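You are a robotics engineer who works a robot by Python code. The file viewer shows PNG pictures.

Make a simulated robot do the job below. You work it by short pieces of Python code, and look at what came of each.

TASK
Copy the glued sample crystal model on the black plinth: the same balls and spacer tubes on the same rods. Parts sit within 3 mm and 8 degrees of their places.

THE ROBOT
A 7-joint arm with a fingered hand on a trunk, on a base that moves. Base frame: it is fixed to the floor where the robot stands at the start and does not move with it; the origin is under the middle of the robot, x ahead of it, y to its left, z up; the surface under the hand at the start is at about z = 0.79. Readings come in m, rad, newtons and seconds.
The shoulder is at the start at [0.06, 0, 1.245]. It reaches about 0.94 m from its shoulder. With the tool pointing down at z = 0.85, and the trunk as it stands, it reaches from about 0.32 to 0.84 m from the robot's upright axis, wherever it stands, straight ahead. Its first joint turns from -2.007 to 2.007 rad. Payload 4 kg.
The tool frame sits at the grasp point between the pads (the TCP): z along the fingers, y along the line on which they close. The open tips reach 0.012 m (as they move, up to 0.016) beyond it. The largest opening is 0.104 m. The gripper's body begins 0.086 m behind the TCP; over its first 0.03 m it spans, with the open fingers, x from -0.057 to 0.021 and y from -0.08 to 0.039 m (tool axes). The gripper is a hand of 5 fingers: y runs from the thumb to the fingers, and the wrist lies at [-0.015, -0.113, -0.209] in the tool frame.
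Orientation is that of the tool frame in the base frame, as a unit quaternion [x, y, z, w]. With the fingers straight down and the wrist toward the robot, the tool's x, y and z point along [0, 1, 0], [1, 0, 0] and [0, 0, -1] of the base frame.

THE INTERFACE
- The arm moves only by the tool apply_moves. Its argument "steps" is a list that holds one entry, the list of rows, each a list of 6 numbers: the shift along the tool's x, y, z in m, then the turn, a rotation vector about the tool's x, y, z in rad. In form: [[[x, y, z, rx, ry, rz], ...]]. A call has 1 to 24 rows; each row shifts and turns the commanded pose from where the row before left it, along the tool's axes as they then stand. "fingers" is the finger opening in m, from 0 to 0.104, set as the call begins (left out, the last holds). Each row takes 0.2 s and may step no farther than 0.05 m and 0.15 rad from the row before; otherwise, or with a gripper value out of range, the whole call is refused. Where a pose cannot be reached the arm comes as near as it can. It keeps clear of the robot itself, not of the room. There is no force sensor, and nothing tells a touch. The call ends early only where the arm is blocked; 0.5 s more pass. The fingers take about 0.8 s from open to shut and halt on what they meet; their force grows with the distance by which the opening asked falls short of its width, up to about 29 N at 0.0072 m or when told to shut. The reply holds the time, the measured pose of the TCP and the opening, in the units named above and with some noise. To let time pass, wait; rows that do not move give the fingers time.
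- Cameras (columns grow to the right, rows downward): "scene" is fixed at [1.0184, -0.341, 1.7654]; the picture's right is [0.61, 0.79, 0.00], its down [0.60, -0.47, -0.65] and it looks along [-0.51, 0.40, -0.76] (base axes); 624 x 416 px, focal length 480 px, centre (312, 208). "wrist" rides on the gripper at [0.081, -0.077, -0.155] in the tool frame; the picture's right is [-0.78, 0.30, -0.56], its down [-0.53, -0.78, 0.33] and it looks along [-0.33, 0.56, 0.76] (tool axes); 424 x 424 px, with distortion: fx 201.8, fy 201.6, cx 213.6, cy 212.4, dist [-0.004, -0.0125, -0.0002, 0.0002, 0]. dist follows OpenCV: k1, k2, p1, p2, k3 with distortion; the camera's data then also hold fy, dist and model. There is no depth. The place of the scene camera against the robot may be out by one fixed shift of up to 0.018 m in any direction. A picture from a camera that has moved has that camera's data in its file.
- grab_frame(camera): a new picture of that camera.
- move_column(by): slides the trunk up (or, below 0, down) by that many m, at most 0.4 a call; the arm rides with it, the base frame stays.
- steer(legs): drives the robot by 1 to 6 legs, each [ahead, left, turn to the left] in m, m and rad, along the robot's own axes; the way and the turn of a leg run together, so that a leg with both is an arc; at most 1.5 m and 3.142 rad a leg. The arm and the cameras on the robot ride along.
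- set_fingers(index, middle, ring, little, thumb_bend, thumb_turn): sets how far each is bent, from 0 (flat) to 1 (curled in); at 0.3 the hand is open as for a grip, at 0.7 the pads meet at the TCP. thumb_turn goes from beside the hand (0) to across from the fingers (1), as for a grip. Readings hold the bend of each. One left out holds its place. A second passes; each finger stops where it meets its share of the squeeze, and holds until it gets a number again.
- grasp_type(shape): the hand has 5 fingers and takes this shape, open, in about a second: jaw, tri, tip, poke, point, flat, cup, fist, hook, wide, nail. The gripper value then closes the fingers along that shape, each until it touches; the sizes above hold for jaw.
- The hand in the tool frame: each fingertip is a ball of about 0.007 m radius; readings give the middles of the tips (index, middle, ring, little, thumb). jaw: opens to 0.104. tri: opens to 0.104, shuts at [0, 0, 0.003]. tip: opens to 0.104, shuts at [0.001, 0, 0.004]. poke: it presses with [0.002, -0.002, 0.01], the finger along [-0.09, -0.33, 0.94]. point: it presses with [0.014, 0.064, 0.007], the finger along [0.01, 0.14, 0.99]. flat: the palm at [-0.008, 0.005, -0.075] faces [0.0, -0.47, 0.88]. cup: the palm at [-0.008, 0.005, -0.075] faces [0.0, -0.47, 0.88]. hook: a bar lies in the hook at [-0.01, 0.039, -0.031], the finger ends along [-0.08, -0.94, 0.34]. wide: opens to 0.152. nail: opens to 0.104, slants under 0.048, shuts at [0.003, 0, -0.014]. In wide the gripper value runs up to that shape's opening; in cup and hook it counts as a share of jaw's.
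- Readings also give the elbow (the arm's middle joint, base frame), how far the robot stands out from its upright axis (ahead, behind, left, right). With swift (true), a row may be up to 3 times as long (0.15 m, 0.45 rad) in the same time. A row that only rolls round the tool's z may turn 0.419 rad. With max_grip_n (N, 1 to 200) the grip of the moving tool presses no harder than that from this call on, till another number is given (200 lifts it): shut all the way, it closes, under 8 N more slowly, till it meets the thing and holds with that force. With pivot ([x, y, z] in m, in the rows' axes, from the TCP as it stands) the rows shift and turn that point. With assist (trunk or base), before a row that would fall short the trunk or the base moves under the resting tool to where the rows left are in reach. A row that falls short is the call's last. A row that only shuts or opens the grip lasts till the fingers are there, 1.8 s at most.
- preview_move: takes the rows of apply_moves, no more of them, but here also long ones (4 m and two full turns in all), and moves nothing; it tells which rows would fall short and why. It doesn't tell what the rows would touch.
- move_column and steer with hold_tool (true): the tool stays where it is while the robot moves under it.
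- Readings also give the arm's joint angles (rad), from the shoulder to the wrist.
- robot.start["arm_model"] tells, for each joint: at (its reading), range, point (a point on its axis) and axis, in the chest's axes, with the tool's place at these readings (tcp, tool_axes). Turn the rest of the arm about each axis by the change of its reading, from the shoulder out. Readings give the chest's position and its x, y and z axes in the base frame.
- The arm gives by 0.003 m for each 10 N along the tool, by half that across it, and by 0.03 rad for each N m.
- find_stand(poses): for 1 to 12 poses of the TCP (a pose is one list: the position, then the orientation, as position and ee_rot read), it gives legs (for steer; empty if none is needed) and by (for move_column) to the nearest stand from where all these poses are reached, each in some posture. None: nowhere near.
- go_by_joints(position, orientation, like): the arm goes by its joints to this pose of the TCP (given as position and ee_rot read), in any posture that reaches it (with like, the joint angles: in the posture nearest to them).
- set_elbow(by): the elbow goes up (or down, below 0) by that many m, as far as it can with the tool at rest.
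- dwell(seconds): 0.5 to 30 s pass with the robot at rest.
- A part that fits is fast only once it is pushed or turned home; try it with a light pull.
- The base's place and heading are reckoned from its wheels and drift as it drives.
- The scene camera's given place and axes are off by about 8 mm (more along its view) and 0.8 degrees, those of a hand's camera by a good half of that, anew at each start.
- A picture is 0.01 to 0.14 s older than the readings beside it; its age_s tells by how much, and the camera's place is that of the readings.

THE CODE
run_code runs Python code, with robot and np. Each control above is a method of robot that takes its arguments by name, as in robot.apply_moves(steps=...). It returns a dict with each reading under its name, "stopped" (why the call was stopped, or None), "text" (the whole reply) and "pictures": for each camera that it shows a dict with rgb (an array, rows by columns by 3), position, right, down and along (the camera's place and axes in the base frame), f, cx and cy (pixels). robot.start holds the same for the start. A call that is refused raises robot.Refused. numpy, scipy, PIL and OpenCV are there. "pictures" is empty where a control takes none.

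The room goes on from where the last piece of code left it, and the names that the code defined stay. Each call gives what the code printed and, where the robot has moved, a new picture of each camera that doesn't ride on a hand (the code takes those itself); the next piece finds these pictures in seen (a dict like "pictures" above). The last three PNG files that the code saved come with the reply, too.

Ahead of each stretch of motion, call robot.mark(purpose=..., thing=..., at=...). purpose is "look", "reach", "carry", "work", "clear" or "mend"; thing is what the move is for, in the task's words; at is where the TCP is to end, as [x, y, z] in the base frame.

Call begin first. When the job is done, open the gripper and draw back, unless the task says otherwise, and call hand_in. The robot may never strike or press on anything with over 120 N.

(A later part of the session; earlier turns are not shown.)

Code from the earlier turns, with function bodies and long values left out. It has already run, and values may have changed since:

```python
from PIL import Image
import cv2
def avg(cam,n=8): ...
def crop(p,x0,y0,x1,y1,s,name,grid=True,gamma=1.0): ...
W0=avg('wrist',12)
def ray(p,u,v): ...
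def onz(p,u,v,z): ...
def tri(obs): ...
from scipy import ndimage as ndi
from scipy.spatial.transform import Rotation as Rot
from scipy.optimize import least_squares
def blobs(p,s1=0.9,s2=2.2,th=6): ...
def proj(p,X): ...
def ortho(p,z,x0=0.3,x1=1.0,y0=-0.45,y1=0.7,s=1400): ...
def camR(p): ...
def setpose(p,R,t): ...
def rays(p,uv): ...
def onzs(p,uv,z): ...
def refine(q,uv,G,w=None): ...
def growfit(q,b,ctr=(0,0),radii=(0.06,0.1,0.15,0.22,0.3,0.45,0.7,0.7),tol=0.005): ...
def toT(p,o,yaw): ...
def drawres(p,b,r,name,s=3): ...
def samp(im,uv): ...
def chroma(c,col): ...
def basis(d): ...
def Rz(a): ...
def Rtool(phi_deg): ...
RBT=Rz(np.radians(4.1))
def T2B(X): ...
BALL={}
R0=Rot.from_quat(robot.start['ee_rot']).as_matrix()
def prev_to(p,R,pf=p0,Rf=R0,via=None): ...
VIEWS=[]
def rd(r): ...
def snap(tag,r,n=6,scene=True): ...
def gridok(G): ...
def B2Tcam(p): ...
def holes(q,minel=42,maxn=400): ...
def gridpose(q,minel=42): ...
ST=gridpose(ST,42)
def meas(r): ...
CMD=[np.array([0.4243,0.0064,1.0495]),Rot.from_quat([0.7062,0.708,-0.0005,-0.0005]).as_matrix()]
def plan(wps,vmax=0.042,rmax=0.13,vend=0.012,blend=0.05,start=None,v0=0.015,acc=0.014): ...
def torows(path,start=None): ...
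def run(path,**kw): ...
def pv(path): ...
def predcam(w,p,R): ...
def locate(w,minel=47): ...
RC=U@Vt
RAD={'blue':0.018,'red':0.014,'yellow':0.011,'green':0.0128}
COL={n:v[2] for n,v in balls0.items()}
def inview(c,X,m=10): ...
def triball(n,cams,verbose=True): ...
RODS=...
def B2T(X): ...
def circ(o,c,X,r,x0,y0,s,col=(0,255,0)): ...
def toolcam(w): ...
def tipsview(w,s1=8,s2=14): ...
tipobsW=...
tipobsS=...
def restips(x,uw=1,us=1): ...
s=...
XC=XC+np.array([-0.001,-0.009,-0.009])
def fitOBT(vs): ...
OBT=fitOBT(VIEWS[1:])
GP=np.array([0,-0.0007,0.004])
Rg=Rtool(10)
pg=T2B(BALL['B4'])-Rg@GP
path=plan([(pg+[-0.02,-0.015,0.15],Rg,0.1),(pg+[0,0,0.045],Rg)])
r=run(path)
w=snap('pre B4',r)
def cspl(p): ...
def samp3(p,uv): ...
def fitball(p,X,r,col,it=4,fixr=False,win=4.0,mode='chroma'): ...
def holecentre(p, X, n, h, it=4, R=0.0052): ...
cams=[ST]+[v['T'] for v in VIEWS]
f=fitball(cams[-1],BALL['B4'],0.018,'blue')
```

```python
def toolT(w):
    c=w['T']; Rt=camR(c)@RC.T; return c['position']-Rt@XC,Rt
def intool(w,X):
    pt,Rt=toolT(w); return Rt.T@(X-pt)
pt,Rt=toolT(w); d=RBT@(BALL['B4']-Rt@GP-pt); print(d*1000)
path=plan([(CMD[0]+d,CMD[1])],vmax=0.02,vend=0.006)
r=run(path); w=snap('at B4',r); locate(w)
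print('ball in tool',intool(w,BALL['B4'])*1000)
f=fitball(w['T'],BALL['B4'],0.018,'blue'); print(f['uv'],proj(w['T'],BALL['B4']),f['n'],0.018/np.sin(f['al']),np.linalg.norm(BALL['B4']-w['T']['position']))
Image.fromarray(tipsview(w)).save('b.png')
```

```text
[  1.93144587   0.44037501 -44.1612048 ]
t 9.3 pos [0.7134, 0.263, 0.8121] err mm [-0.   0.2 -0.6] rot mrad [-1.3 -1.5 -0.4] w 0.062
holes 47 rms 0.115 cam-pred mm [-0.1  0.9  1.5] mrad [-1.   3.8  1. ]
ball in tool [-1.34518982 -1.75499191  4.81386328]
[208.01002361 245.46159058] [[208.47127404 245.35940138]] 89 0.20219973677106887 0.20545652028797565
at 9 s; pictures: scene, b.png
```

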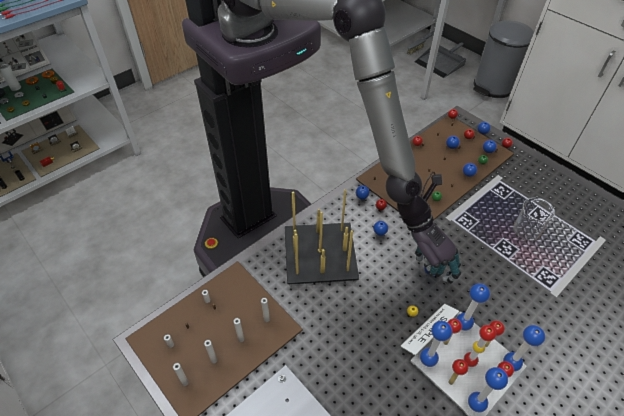

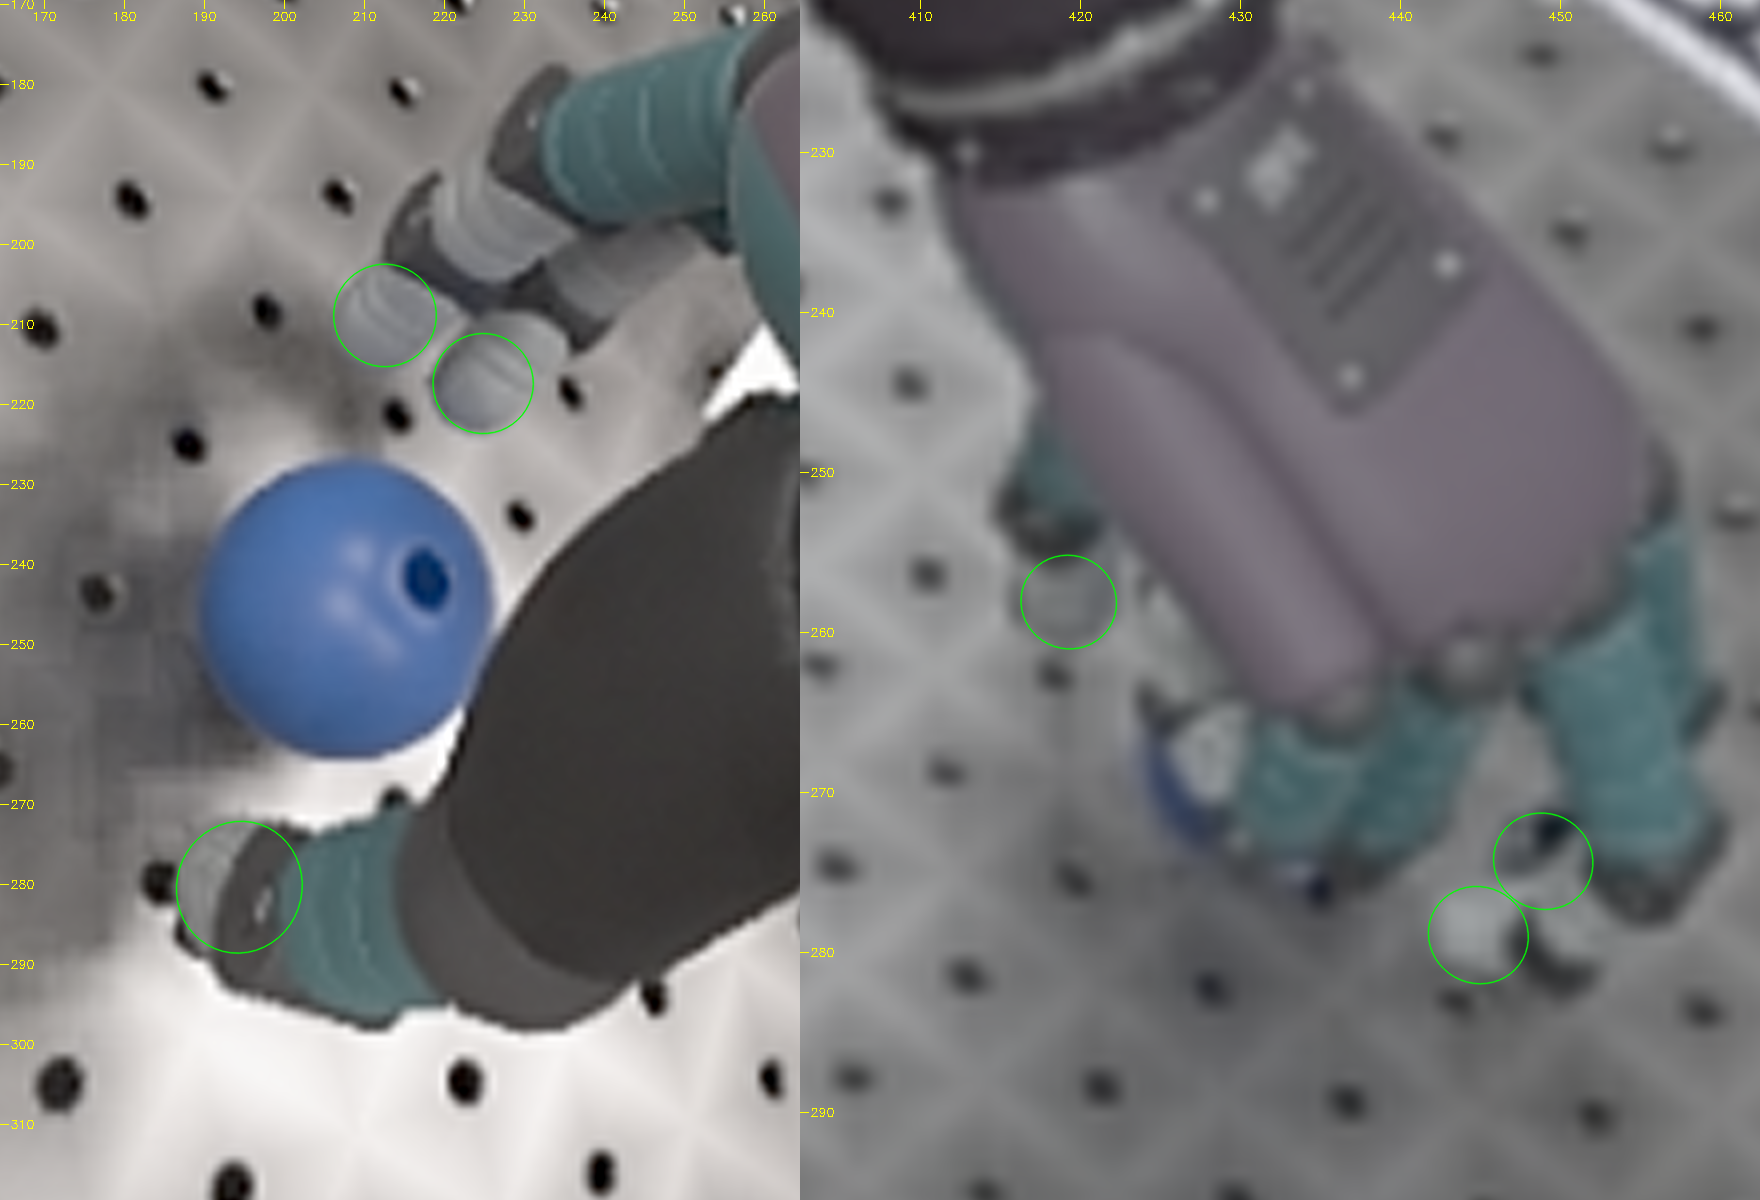

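```python
GP=np.array([0.0005,-0.0007,0.004])
pt,Rt=toolT(w); d=RBT@(BALL['B4']-Rt@GP-pt); print(d*1000)
r=run([(CMD[0]+d,CMD[1])],fingers=0.046)
w1=snap('at B4b',r,scene=False); locate(w1); print('ball in tool',intool(w1,BALL['B4'])*1000, r['fingertips'])
def zero(n=1): return [(CMD[0].copy(),CMD[1].copy()) for i in range(n)]
r=run(zero(1),fingers=0.0,max_grip_n=5); print(r['text'])
w=snap('grip B4',r); locate(w); print('ball in tool (unmoved)',intool(w,BALL['B4'])*1000)
REFF={'blue':0.01829}; HH={'blue':0.0170}
def inhand(w,col,X0=None,verbose=True):
    c=toolcam(w); f=fitball(c,GP if X0 is None else X0,REFF[col],col,it=5,win=5)
    X=c['position']+f['d']*REFF[col]/np.sin(f['al'])
    H,rad,dk=holecentre(c,X,np.array([0,0,-1.]),HH[col]); dr=H-c['position']; dr/=np.linalg.norm(dr)
    oc=c['position']-X; bq=oc@dr; t=-bq-np.sqrt(max(bq*bq-oc@oc+HH[col]**2,0)); n=(c['position']+t*dr-X)/HH[col]
    if verbose: print('in hand',(X*1000).round(2),'uv',f['uv'].round(2),'n',f['n'],'mad',round(f['mad'],2),'tilt deg',np.degrees(n[:2]).round(1),'hole r',round(rad*1000,1),round(dk,2))
    return X,n,f
inhand(w1,'blue'); inhand(w,'blue')
Image.fromarray(tipsview(w)).save('b.png')
```

```text
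[-0.71913585 -2.00289045 -0.80708135]
t 10.1 pos [0.7122, 0.2608, 0.8113] err mm [-0.5 -0.  -0.6] rot mrad [-1.3 -1.5 -0.4] w 0.0476
holes 50 rms 0.128 cam-pred mm [0.6 1.4 1.3] mrad [-2.1  2.6  0.9]
ball in tool [ 0.42911284 -1.15635374  4.02359839] [[0.0087, 0.0311, 0.0044], [-0.0084, 0.0311, 0.0043], [-0.0253, -0.0069, -0.0548], [-0.0358, -0.0081, -0.0618], [0.0003, -0.0316, 0.0029]]
t 11.3 pos [0.7122, 0.2609, 0.8113] err mm [-0.5  0.1 -0.6] rot mrad [-1.3 -1.5 -0.4] w 0.0285
time: 11.3
position: [0.7122, 0.2609, 0.8113]
ee_rot: [0.643, 0.766, 0.0, 0.001]
width: 0.0285
shape: tri
bend: [0.59, 0.58, 0.97, 0.98, 0.59, 1.0]
fingertips: [[0.0082, 0.022, 0.0046], [-0.0094, 0.0221, 0.0042], [-0.0246, -0.008, -0.0585], [-0.0356, -0.0085, -0.0644], [-0.0015, -0.0233, 0.0027]]
joint angles: [-0.119, 1.382, -0.145, 1.168, -1.21, -0.171, 1.227]
elbow: [0.4037, 0.2522, 1.3098]
joints allow a turn about the tool's z of: [1.745, -1.222]
trunk travel left (down, up): [-0.825, 0.165]
robot x, y, heading: [0.0016, 0.204, 0.004]
stands out: [0.774, 0.276, 0.276, 0.276]
chest position: [0.0038, 0.2097, 1.2441]
chest axes: [[1.0, 0.0023, -0.0023], [-0.0023, 1.0, -0.0008], [0.0023, 0.0008, 1.0]]
holes 50 rms 0.126 cam-pred mm [0.5 1.4 1.3] mrad [-1.9  2.2  0.8]
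ball in tool (unmoved) [ 0.29101992 -1.13929069  4.00679632]
in hand [ 0.8  -1.47  4.06] uv [207.27 243.93] n 87 mad 0.09 tilt deg [-0.9 -0. ] hole r 3.5 0.2
in hand [0.61 0.26 4.08] uv [207.97 242.53] n 73 mad 0.08 tilt deg [-1.6 -0.5] hole r 3.3 0.21
at 11 s; pictures: scene, b.png
```

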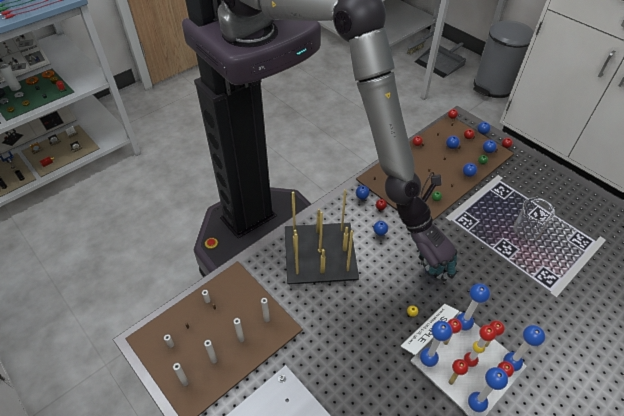

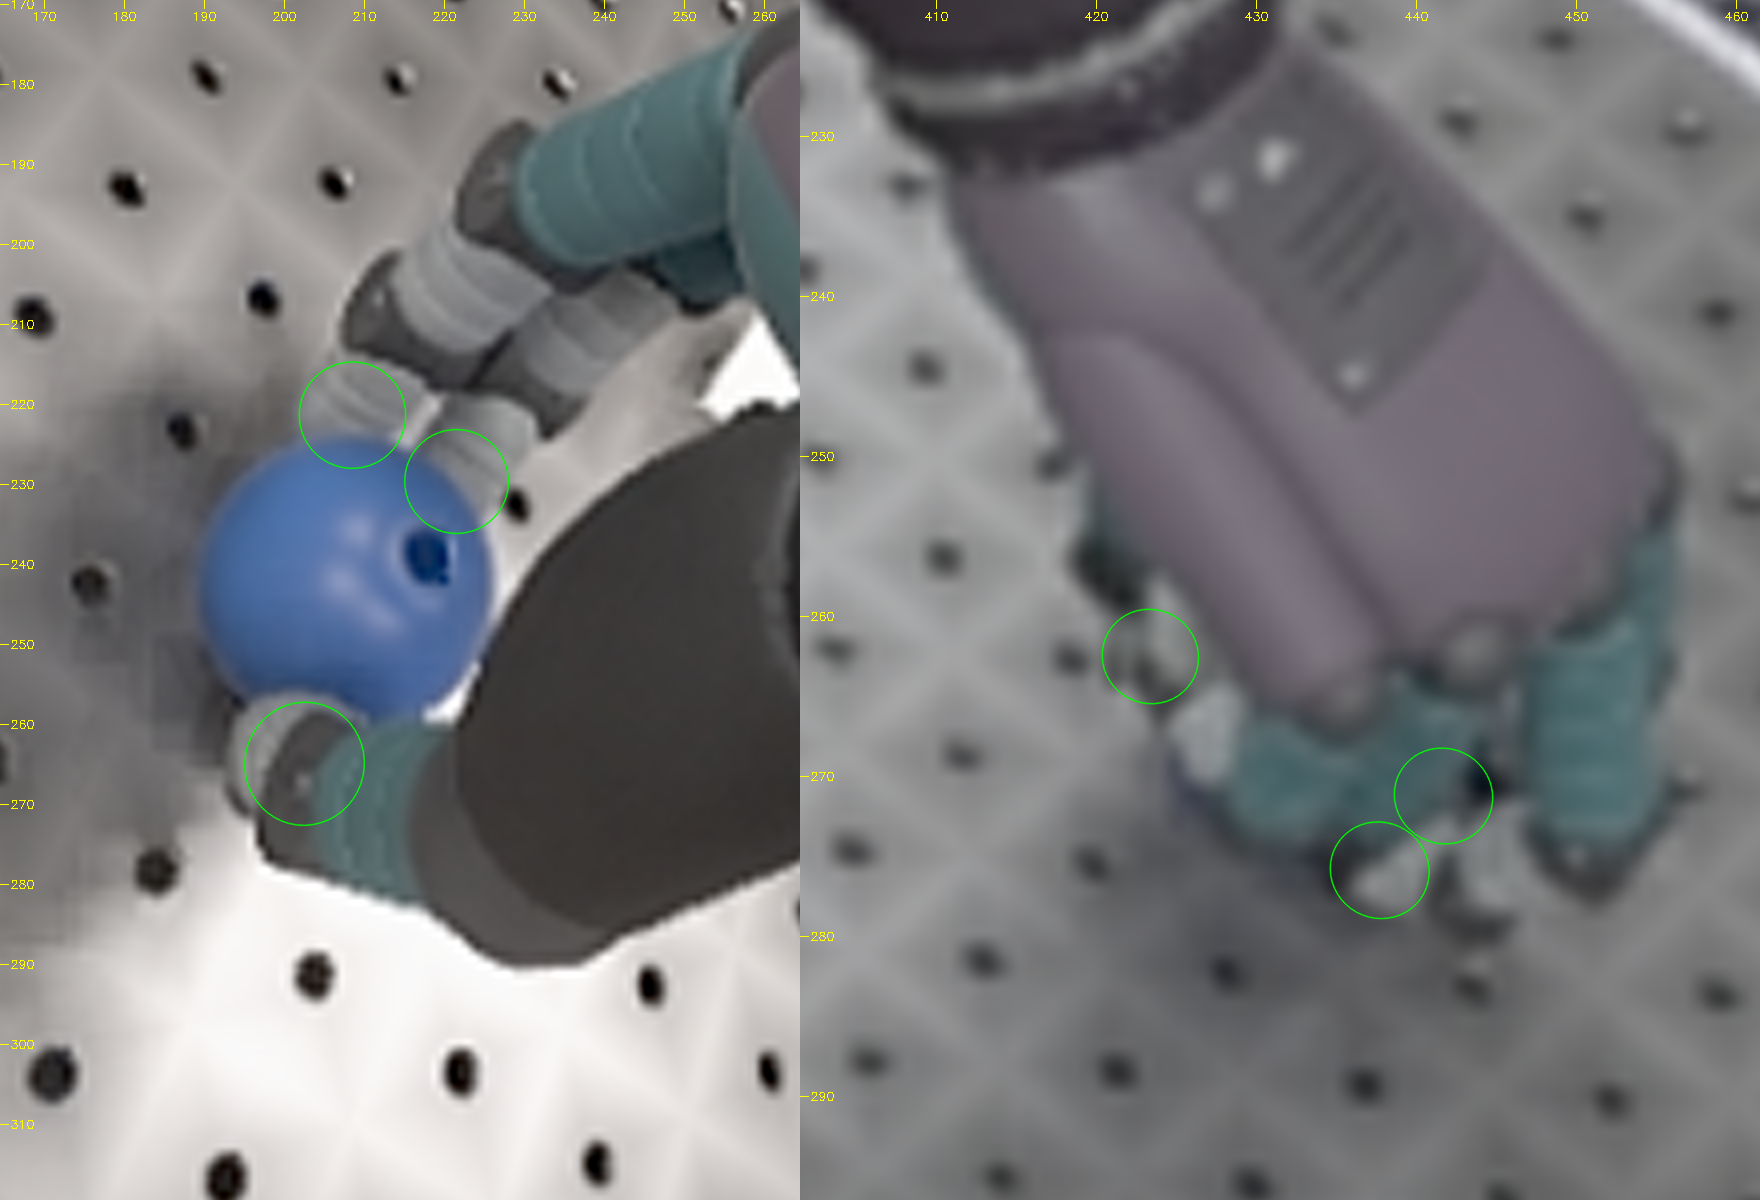

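```python
# regular 3x3 pattern fit for the rods
IDX={'c00':(-1,-1),'c01':(-1,1),'c11':(1,1),'c10':(1,-1),'mid':(0,0),'e0':(-1,0),'e1':(0,1),'e2':(1,0),'e3':(0,-1)}
def pat(x,n): 
    i,j=IDX[n]; c,s=np.cos(x[2]),np.sin(x[2]); return np.array([x[0]+x[3]*(c*i-s*j),x[1]+x[3]*(s*i+c*j)])
s=least_squares(lambda x:np.concatenate([pat(x,n)-RODS[n][:2] for n in IDX]),[0.098,0.145,-0.66,0.06],x_scale=0.001); PAT=s.x; print(PAT,np.degrees(PAT[2]),(s.fun*1000).round(1))
TOPZ={n:(0.163 if n[0]=='c' else 0.159 if n=='mid' else 0.0985) for n in IDX}
def rod(n,dz=0): return np.r_[pat(PAT,n),TOPZ[n]+dz]
Xh=np.array([0.0005,0.0003,0.004])
Rp=Rtool(-75); pp=T2B(rod('c11',0.018+0.014))-Rp@Xh
path=plan([(CMD[0]+[0,0,0.09],CMD[1],0.06),(pp+[0.05,0.06,0.025],Rtool(-55),0.06),(pp,Rp)],v0=0.008,vend=0.008); print(len(path),pv(path))
robot.mark(purpose='carry',thing='blue ball',at=list(T2B(rod('c11',-0.055))))
r=run(path); w=snap('hover c11',r); locate(w); print(r['fingertips'],r['joint angles'])
Xh,nh,f=inhand(w,'blue')
crop(w,0,0,424,424,3,'a.png'); Image.fromarray(tipsview(w)).save('b.png')
```

```text
[ 0.09769681  0.14508712 -0.65761396  0.05987789] -37.67850464042312 [-0.2 -0.   0.2 -0.  -0.1  0.1  0.   0.1  0.   0.1 -0.3 -0.1  0.2 -0.2
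 -0.  -0.1  0.2  0. ]
17 every row is in reach
t 15.6 pos [0.5877, 0.1026, 0.9886] err mm [-0.9  0.2  0.7] rot mrad [-2.  -0.3  1.1] w 0.028
holes 150 rms 0.099 cam-pred mm [ 0.1 -0.2  0.7] mrad [2.7 1.5 0.4]
[[0.0084, 0.0212, 0.0039], [-0.0097, 0.0214, 0.0029], [-0.0247, -0.0051, -0.0635], [-0.0367, -0.0059, -0.0701], [0.0, -0.023, 0.0021]] [-0.403, 0.951, -0.572, 1.618, -0.342, 0.552, 1.672]
in hand [ 1.18 -0.84  3.48] uv [207.49 243.08] n 73 mad 0.08 tilt deg [-0.4 -0.6] hole r 3.3 0.16
at 16 s; pictures: scene, a.png, b.png
```

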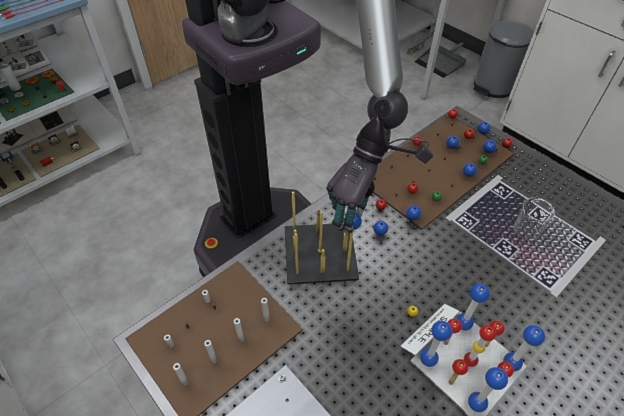

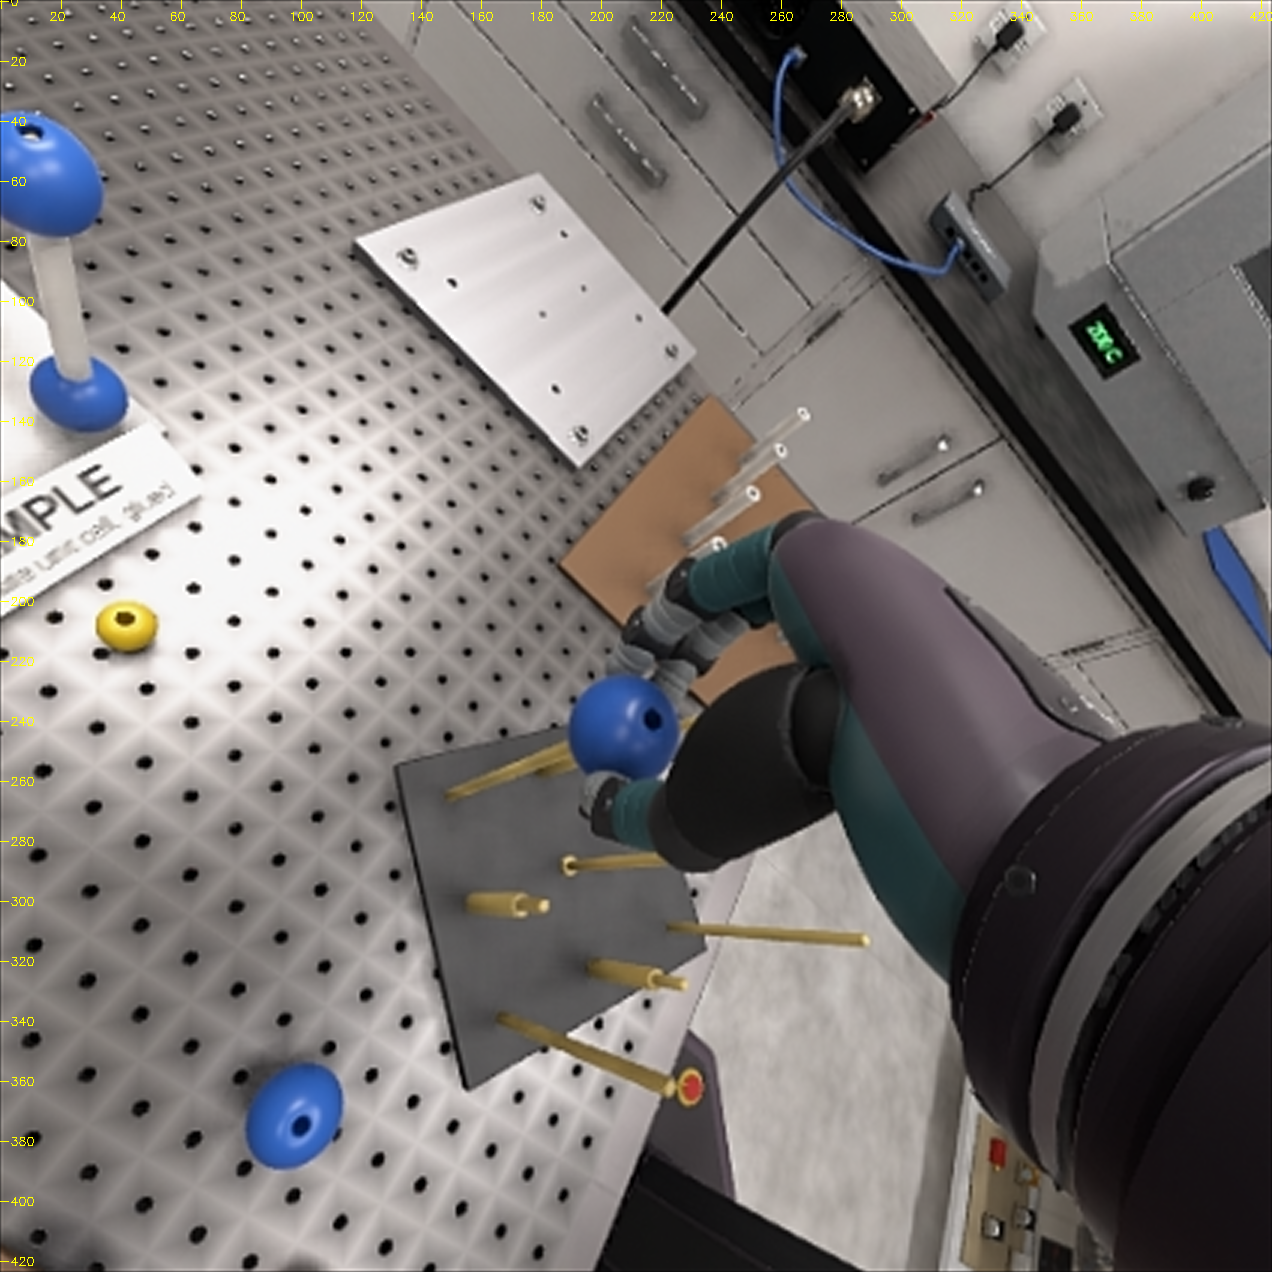

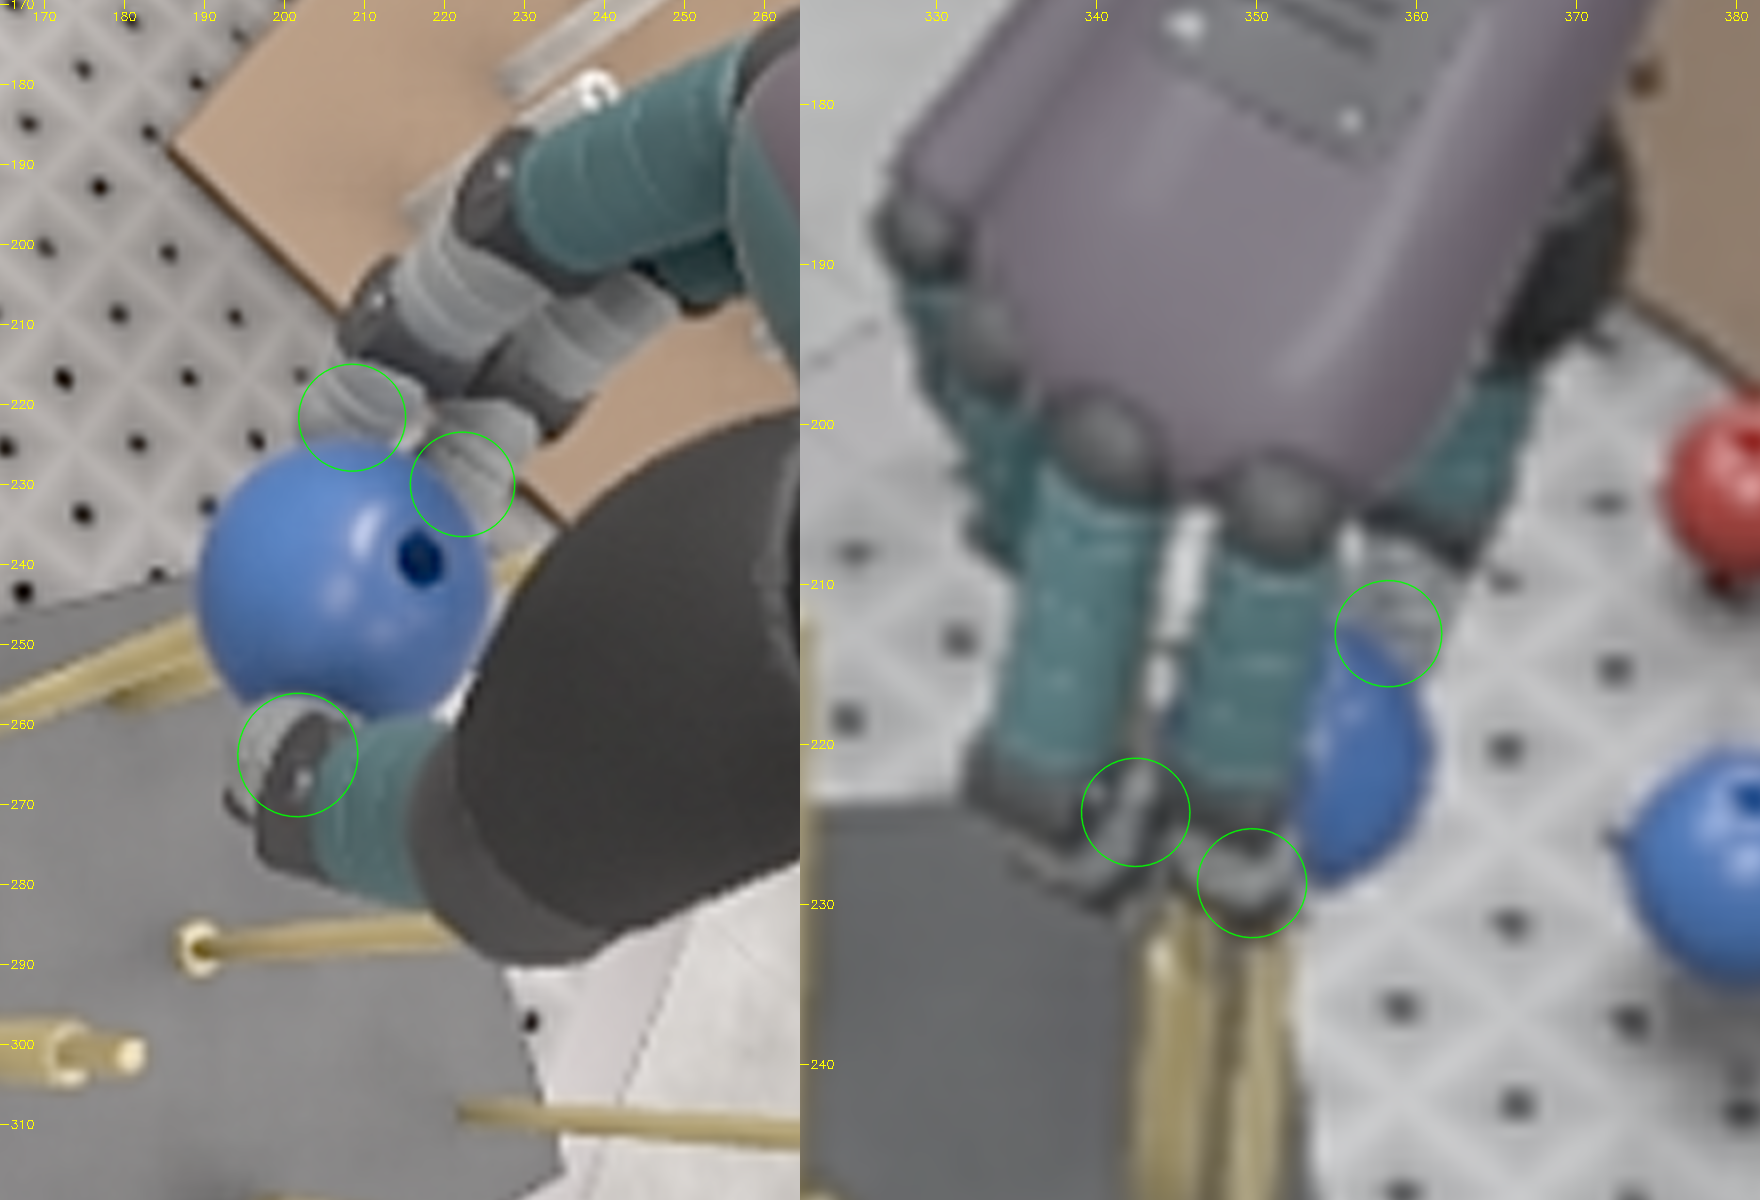

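```python
def scenecam(w): return setpose(w['scene'],camR(ST),ST['position'])
def rodoff(c,n,zs,half=0.0075):
    # sideways offset (m) of the rod's middle line from the model, at heights zs
    out=[]
    for z in zs:
        X=np.r_[pat(PAT,n),z]
        if not inview(c,X): continue
        v=X-c['position']; s=np.array([-v[1],v[0],0]); s/=np.linalg.norm(s); t=np.linspace(-half,half,61)
        P=X+t[:,None,None]*s+np.linspace(-0.002,0.002,5)[None,:,None]*np.array([0,0,1.]); px=samp3(c,proj(c,P.reshape(-1,3))).reshape(61,5,3).mean(1)
        ch=chroma(px,'yellow'); pk=ch[20:41].max(); b1,b2=ch[:6].mean(),ch[-6:].mean()
        if pk<35 or max(abs(b1),abs(b2))>0.25*pk: continue
        g=np.gradient(ch); j1=np.argmax(g[:31]); j2=30+np.argmin(g[30:])
        w1=np.clip(g-0.4*g[j1],0,None)*(abs(np.arange(61)-j1)<9); w2=np.clip(-g+0.4*g[j2],0,None)*(abs(np.arange(61)-j2)<9)
        e1=(w1*t).sum()/w1.sum(); e2=(w2*t).sum()/w2.sum()
        out.append((z,(e1+e2)/2,e2-e1,*proj(c,X+s*(e1+e2)/2)[0]))
    return np.array(out).reshape(-1,5)
def rodcheck(c):
    s=''
    for n in IDX:
        o=rodoff(c,n,np.arange(0.085,0.155,0.007) if n[0]!='e' else [0.084,0.088,0.092])
        if len(o): s+=' %s %.2f(%d,w%.1f)'%(n,np.median(o[:,1])*1000,len(o),np.median(o[:,2])*1000)
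    print(s)
for c in [ST]+[v['T'] for v in VIEWS]: rodcheck(c)
pt,Rt=toolT(w); XT=pt+Rt@Xh; print('ball-rod (wrist)',((XT-rod('c11'))*1000).round(2),'axis',np.degrees((Rt@nh)[:2]))
sc=scenecam(w); f=fitball(sc,XT,0.018,'blue',fixr=True,win=2.6); print(f['uv'],proj(sc,XT),f['n'],f['mad'])
fw=fitball(w['T'],XT,0.018,'blue'); X2,e=tri([(sc,*f['uv']),(w['T'],*fw['uv'])]); print('ball-rod (both)',((X2-rod('c11'))*1000).round(2),e)
o=crop(sc,330,200,380,250,16,None); circ(o,sc,XT,0.018,330,200,16)
for p_ in f['pts']: cv2.circle(o,tuple(((p_-[330,200]+.5)*16).astype(int)),2,(255,0,0),-1)
Image.fromarray(o).save('a.png')
def overlay(w,box=(120,200,320,380),s=7,name='b.png',balls=()):
    c=w['T']; o=crop(c,*box,s,None,gamma=0.8)
    for n in IDX:
        uv=(proj(c,np.array([np.r_[pat(PAT,n),0.012],rod(n)]))-box[:2]+.5)*s-.5; cv2.line(o,tuple(np.round(uv[0]*16).astype(int)),tuple(np.round(uv[1]*16).astype(int)),(255,0,0),1,cv2.LINE_AA,4)
    for X,r_ in balls: circ(o,c,X,r_,box[0],box[1],s)
    if name: Image.fromarray(o).save(name)
    return o
overlay(w,balls=[(XT,0.0183)]);
```

```text
c00 -0.27(6,w6.7) c01 -0.46(6,w6.6) c11 -0.32(1,w7.0) c10 0.59(5,w8.3) e2 -0.22(1,w7.6) e3 -0.61(3,w7.7)
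 c11 -0.41(10,w6.1) c10 -0.33(10,w6.2) e2 -0.21(3,w6.2) e3 -0.03(3,w6.2)
 c00 -0.10(10,w6.0) c01 0.09(10,w6.1) c11 0.04(10,w6.2) c10 -0.07(10,w6.1) mid 0.10(10,w6.1) e0 0.18(3,w7.1) e1 0.18(3,w6.0) e2 0.24(3,w6.2) e3 -0.09(3,w6.4)
 c00 -0.35(4,w6.0) c01 -0.09(10,w6.1) c11 0.02(10,w5.6) c10 -0.31(4,w5.9) mid -0.18(10,w6.1) e0 -0.28(3,w6.5) e1 0.03(3,w6.4) e2 -0.19(3,w5.6) e3 -0.32(3,w6.0)




 c00 -0.08(10,w5.6) c01 -0.60(10,w5.5) c11 0.21(6,w6.3) c10 1.04(2,w5.9) mid -0.05(4,w6.2) e0 -0.22(3,w5.5) e1 -0.18(3,w6.2)
ball-rod (wrist) [-0.49  1.76 33.79] axis [-0.3861093   0.48844604]
[352.06935979 220.36578185] [[352.90772862 220.03136339]] 39 0.03698118829410916
ball-rod (both) [-1.44  0.73 32.25] [np.float64(0.0003559416956084038), np.float64(0.0003559416956083737)]
at 16 s; pictures: a.png, b.png
```

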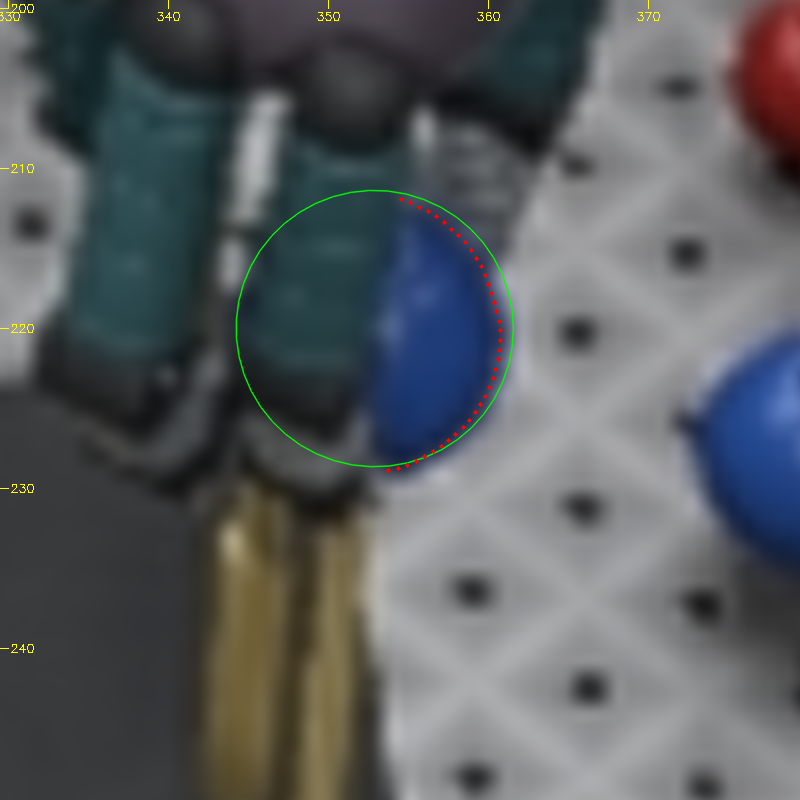

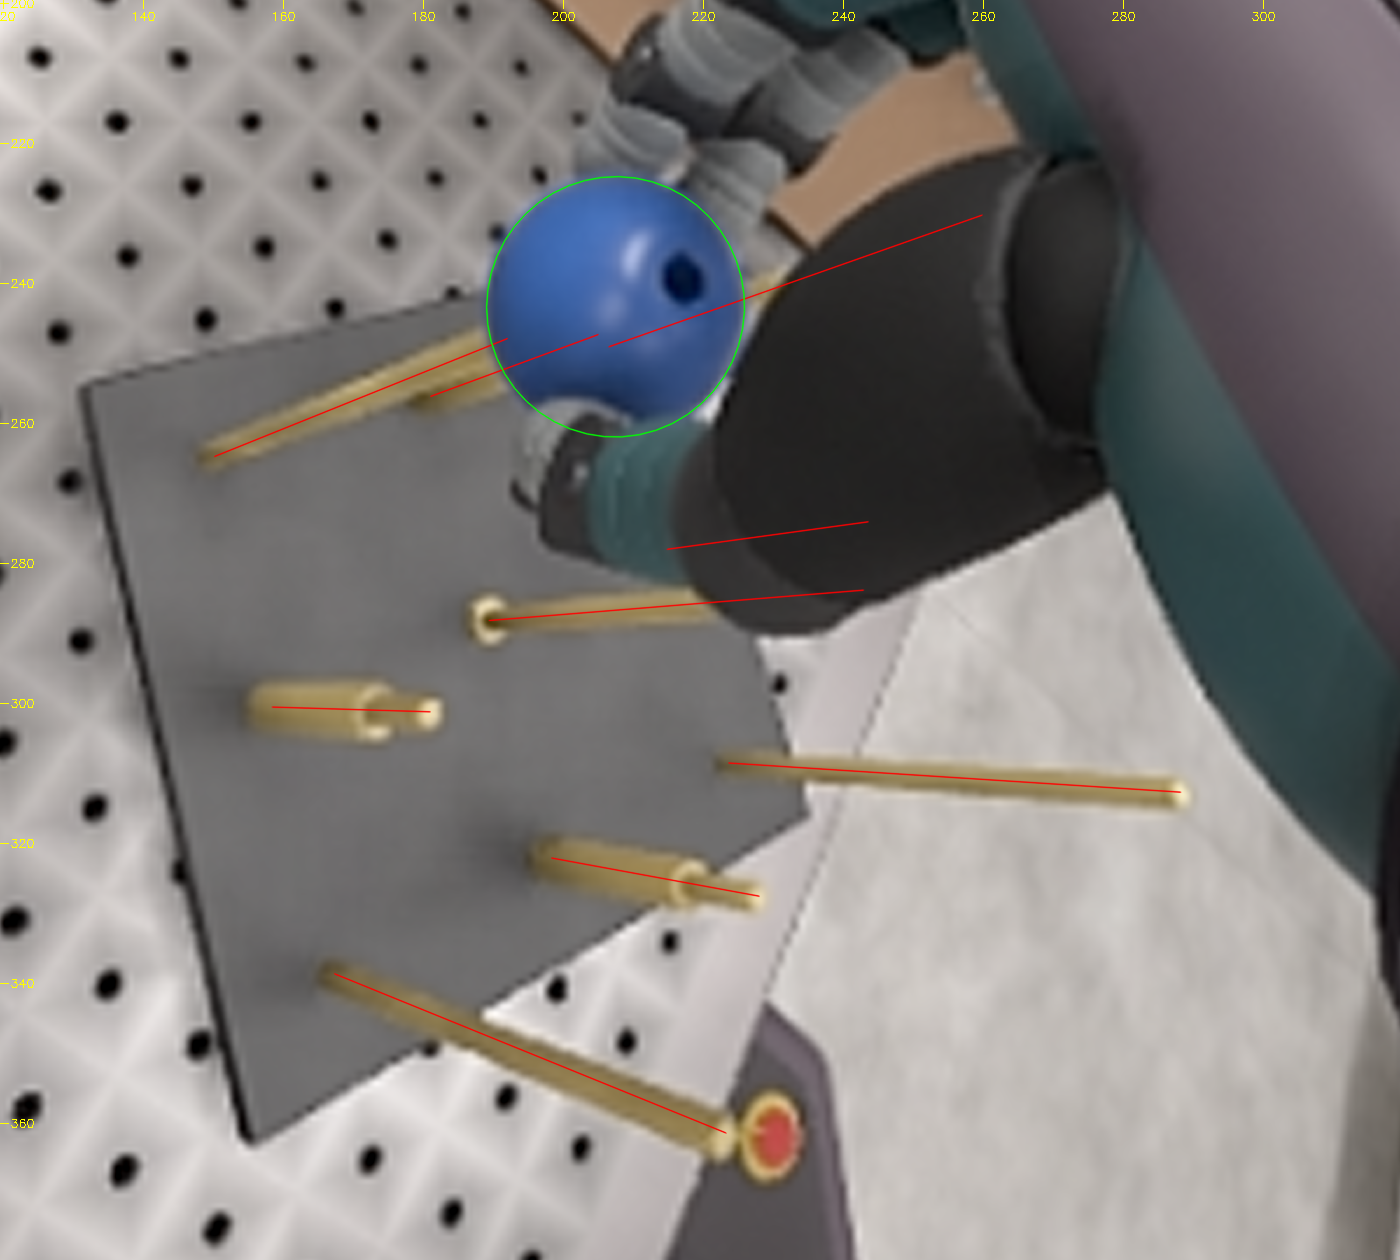

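```python
def descend(dxy,z1,z2,v=0.008):
    # sideways correction done within the first z1 of the way down, then straight on to z2 (both from the present height)
    d=RBT@np.r_[dxy,0]; p=CMD[0].copy(); R=CMD[1].copy()
    n1=max(2,int(np.ceil(z1/v))); path=[(p+d*min(1,(i+1)/(n1-1))+[0,0,-z1*(i+1)/n1],R) for i in range(n1)]
    n2=max(1,int(np.ceil((z2-z1)/v))); path+=[(p+d+[0,0,-z1-(z2-z1)*(i+1)/n2],R) for i in range(n2)]
    return path
r=run(descend([0.0009,-0.0013],0.011,0.027,v=0.005)); w=snap('in c11',r); locate(w); print(r['fingertips'])
Xh2,nh2,f=inhand(w,'blue'); pt,Rt=toolT(w); XT=pt+Rt@Xh2; print('ball-rod',((XT-rod('c11'))*1000).round(2)); rodcheck(w['T'])
overlay(w,balls=[(XT,0.0183)]);
```

```text
t 17.5 pos [0.5897, 0.1019, 0.962] err mm [0.1 0.7 1.1] rot mrad [-2.2  1.7  1.1] w 0.0287
holes 131 rms 0.087 cam-pred mm [-1.   0.  -0.2] mrad [1.4 1.2 1.1]
[[0.0084, 0.0212, 0.0039], [-0.0082, 0.0223, 0.0051], [-0.0247, -0.0051, -0.0635], [-0.0367, -0.0059, -0.0701], [0.0, -0.023, 0.0021]]
in hand [ 1.72 -0.95  3.24] uv [207.16 242.86] n 73 mad 0.05 tilt deg [-1.2  0.9] hole r 3.3 0.2
ball-rod [0.94 1.08 6.66]
 c00 -0.15(10,w5.5) c01 -0.68(9,w5.7) c11 0.11(5,w6.4) mid -1.37(2,w4.0) e0 -0.32(3,w5.6) e1 -0.53(3,w5.5)
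at 18 s; pictures: scene, b.png
```

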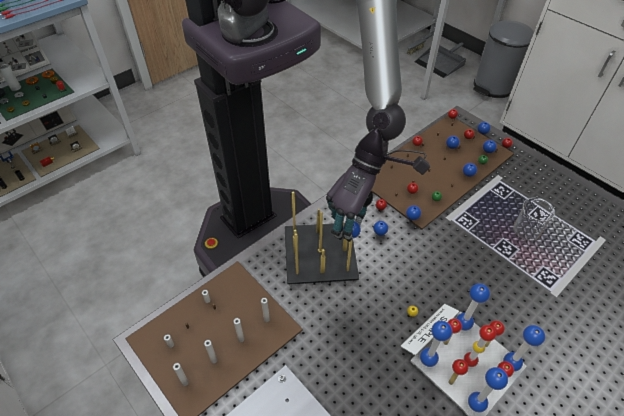

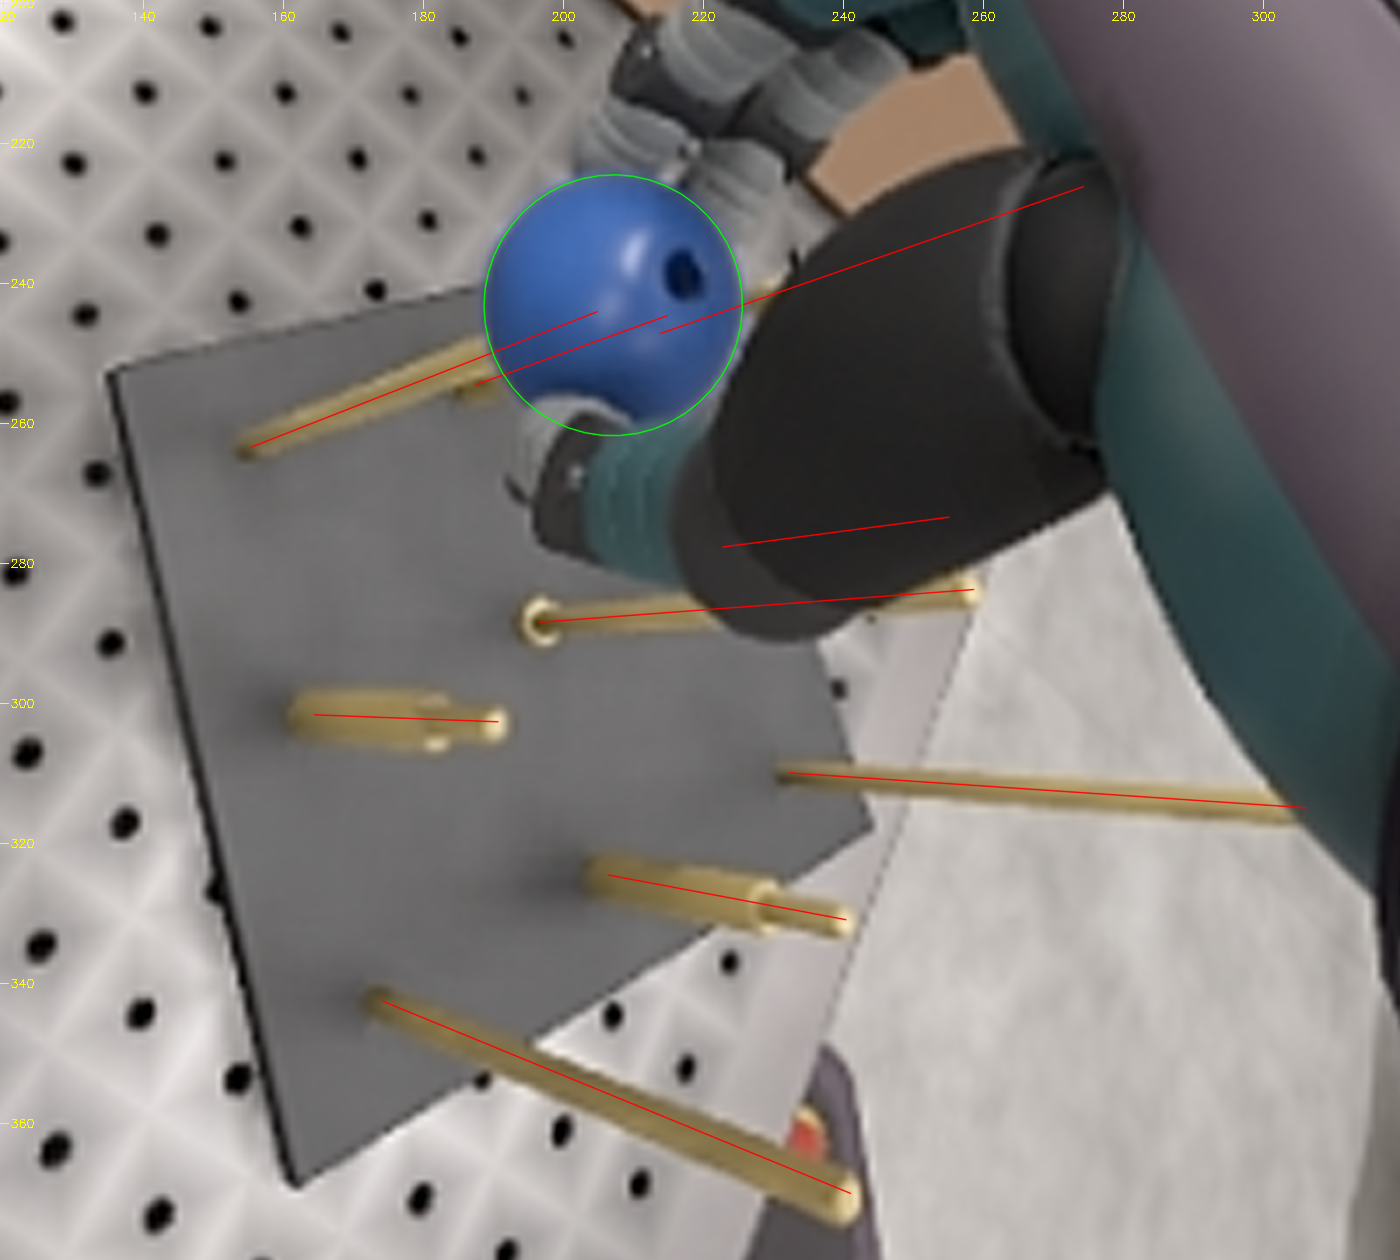

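```python
path=plan([(CMD[0]+[0,0,-0.061],CMD[1])],vmax=0.014,v0=0.007,vend=0.007)
r=run(path); w=snap('down c11',r); locate(w); print(r['fingertips'])
Xh2,nh2,f=inhand(w,'blue'); pt,Rt=toolT(w); XT=pt+Rt@Xh2; print('ball-rod',((XT-rod('c11'))*1000).round(2)); rodcheck(w['T'])
overlay(w,balls=[(XT,0.0183)]); crop(w['scene'],270,150,420,300,7,'a.png');
```

```text
t 19.1 pos [0.5883, 0.1028, 0.9003] err mm [-1.3  1.6  0.4] rot mrad [-2.  -0.3  1.1] w 0.0274
holes 92 rms 0.103 cam-pred mm [-0.7 -0.3  0. ] mrad [1.7 1.5 2.6]
[[0.0084, 0.0212, 0.0039], [-0.0093, 0.0203, 0.0044], [-0.0247, -0.0051, -0.0635], [-0.0367, -0.0059, -0.0701], [0.0007, -0.0227, 0.0031]]
in hand [ 2.29 -0.74  3.31] uv [206.74 242.42] n 64 mad 0.1 tilt deg [-14.5  -1.5] hole r 2.1 0.6
ball-rod [  0.63   1.62 -54.96]
 c00 0.09(2,w5.2) c01 -0.62(10,w5.7) c11 -0.24(1,w6.7) mid -0.14(6,w5.8) e0 -0.29(3,w5.6) e1 -0.31(3,w5.9)
at 19 s; pictures: scene, b.png, a.png
```

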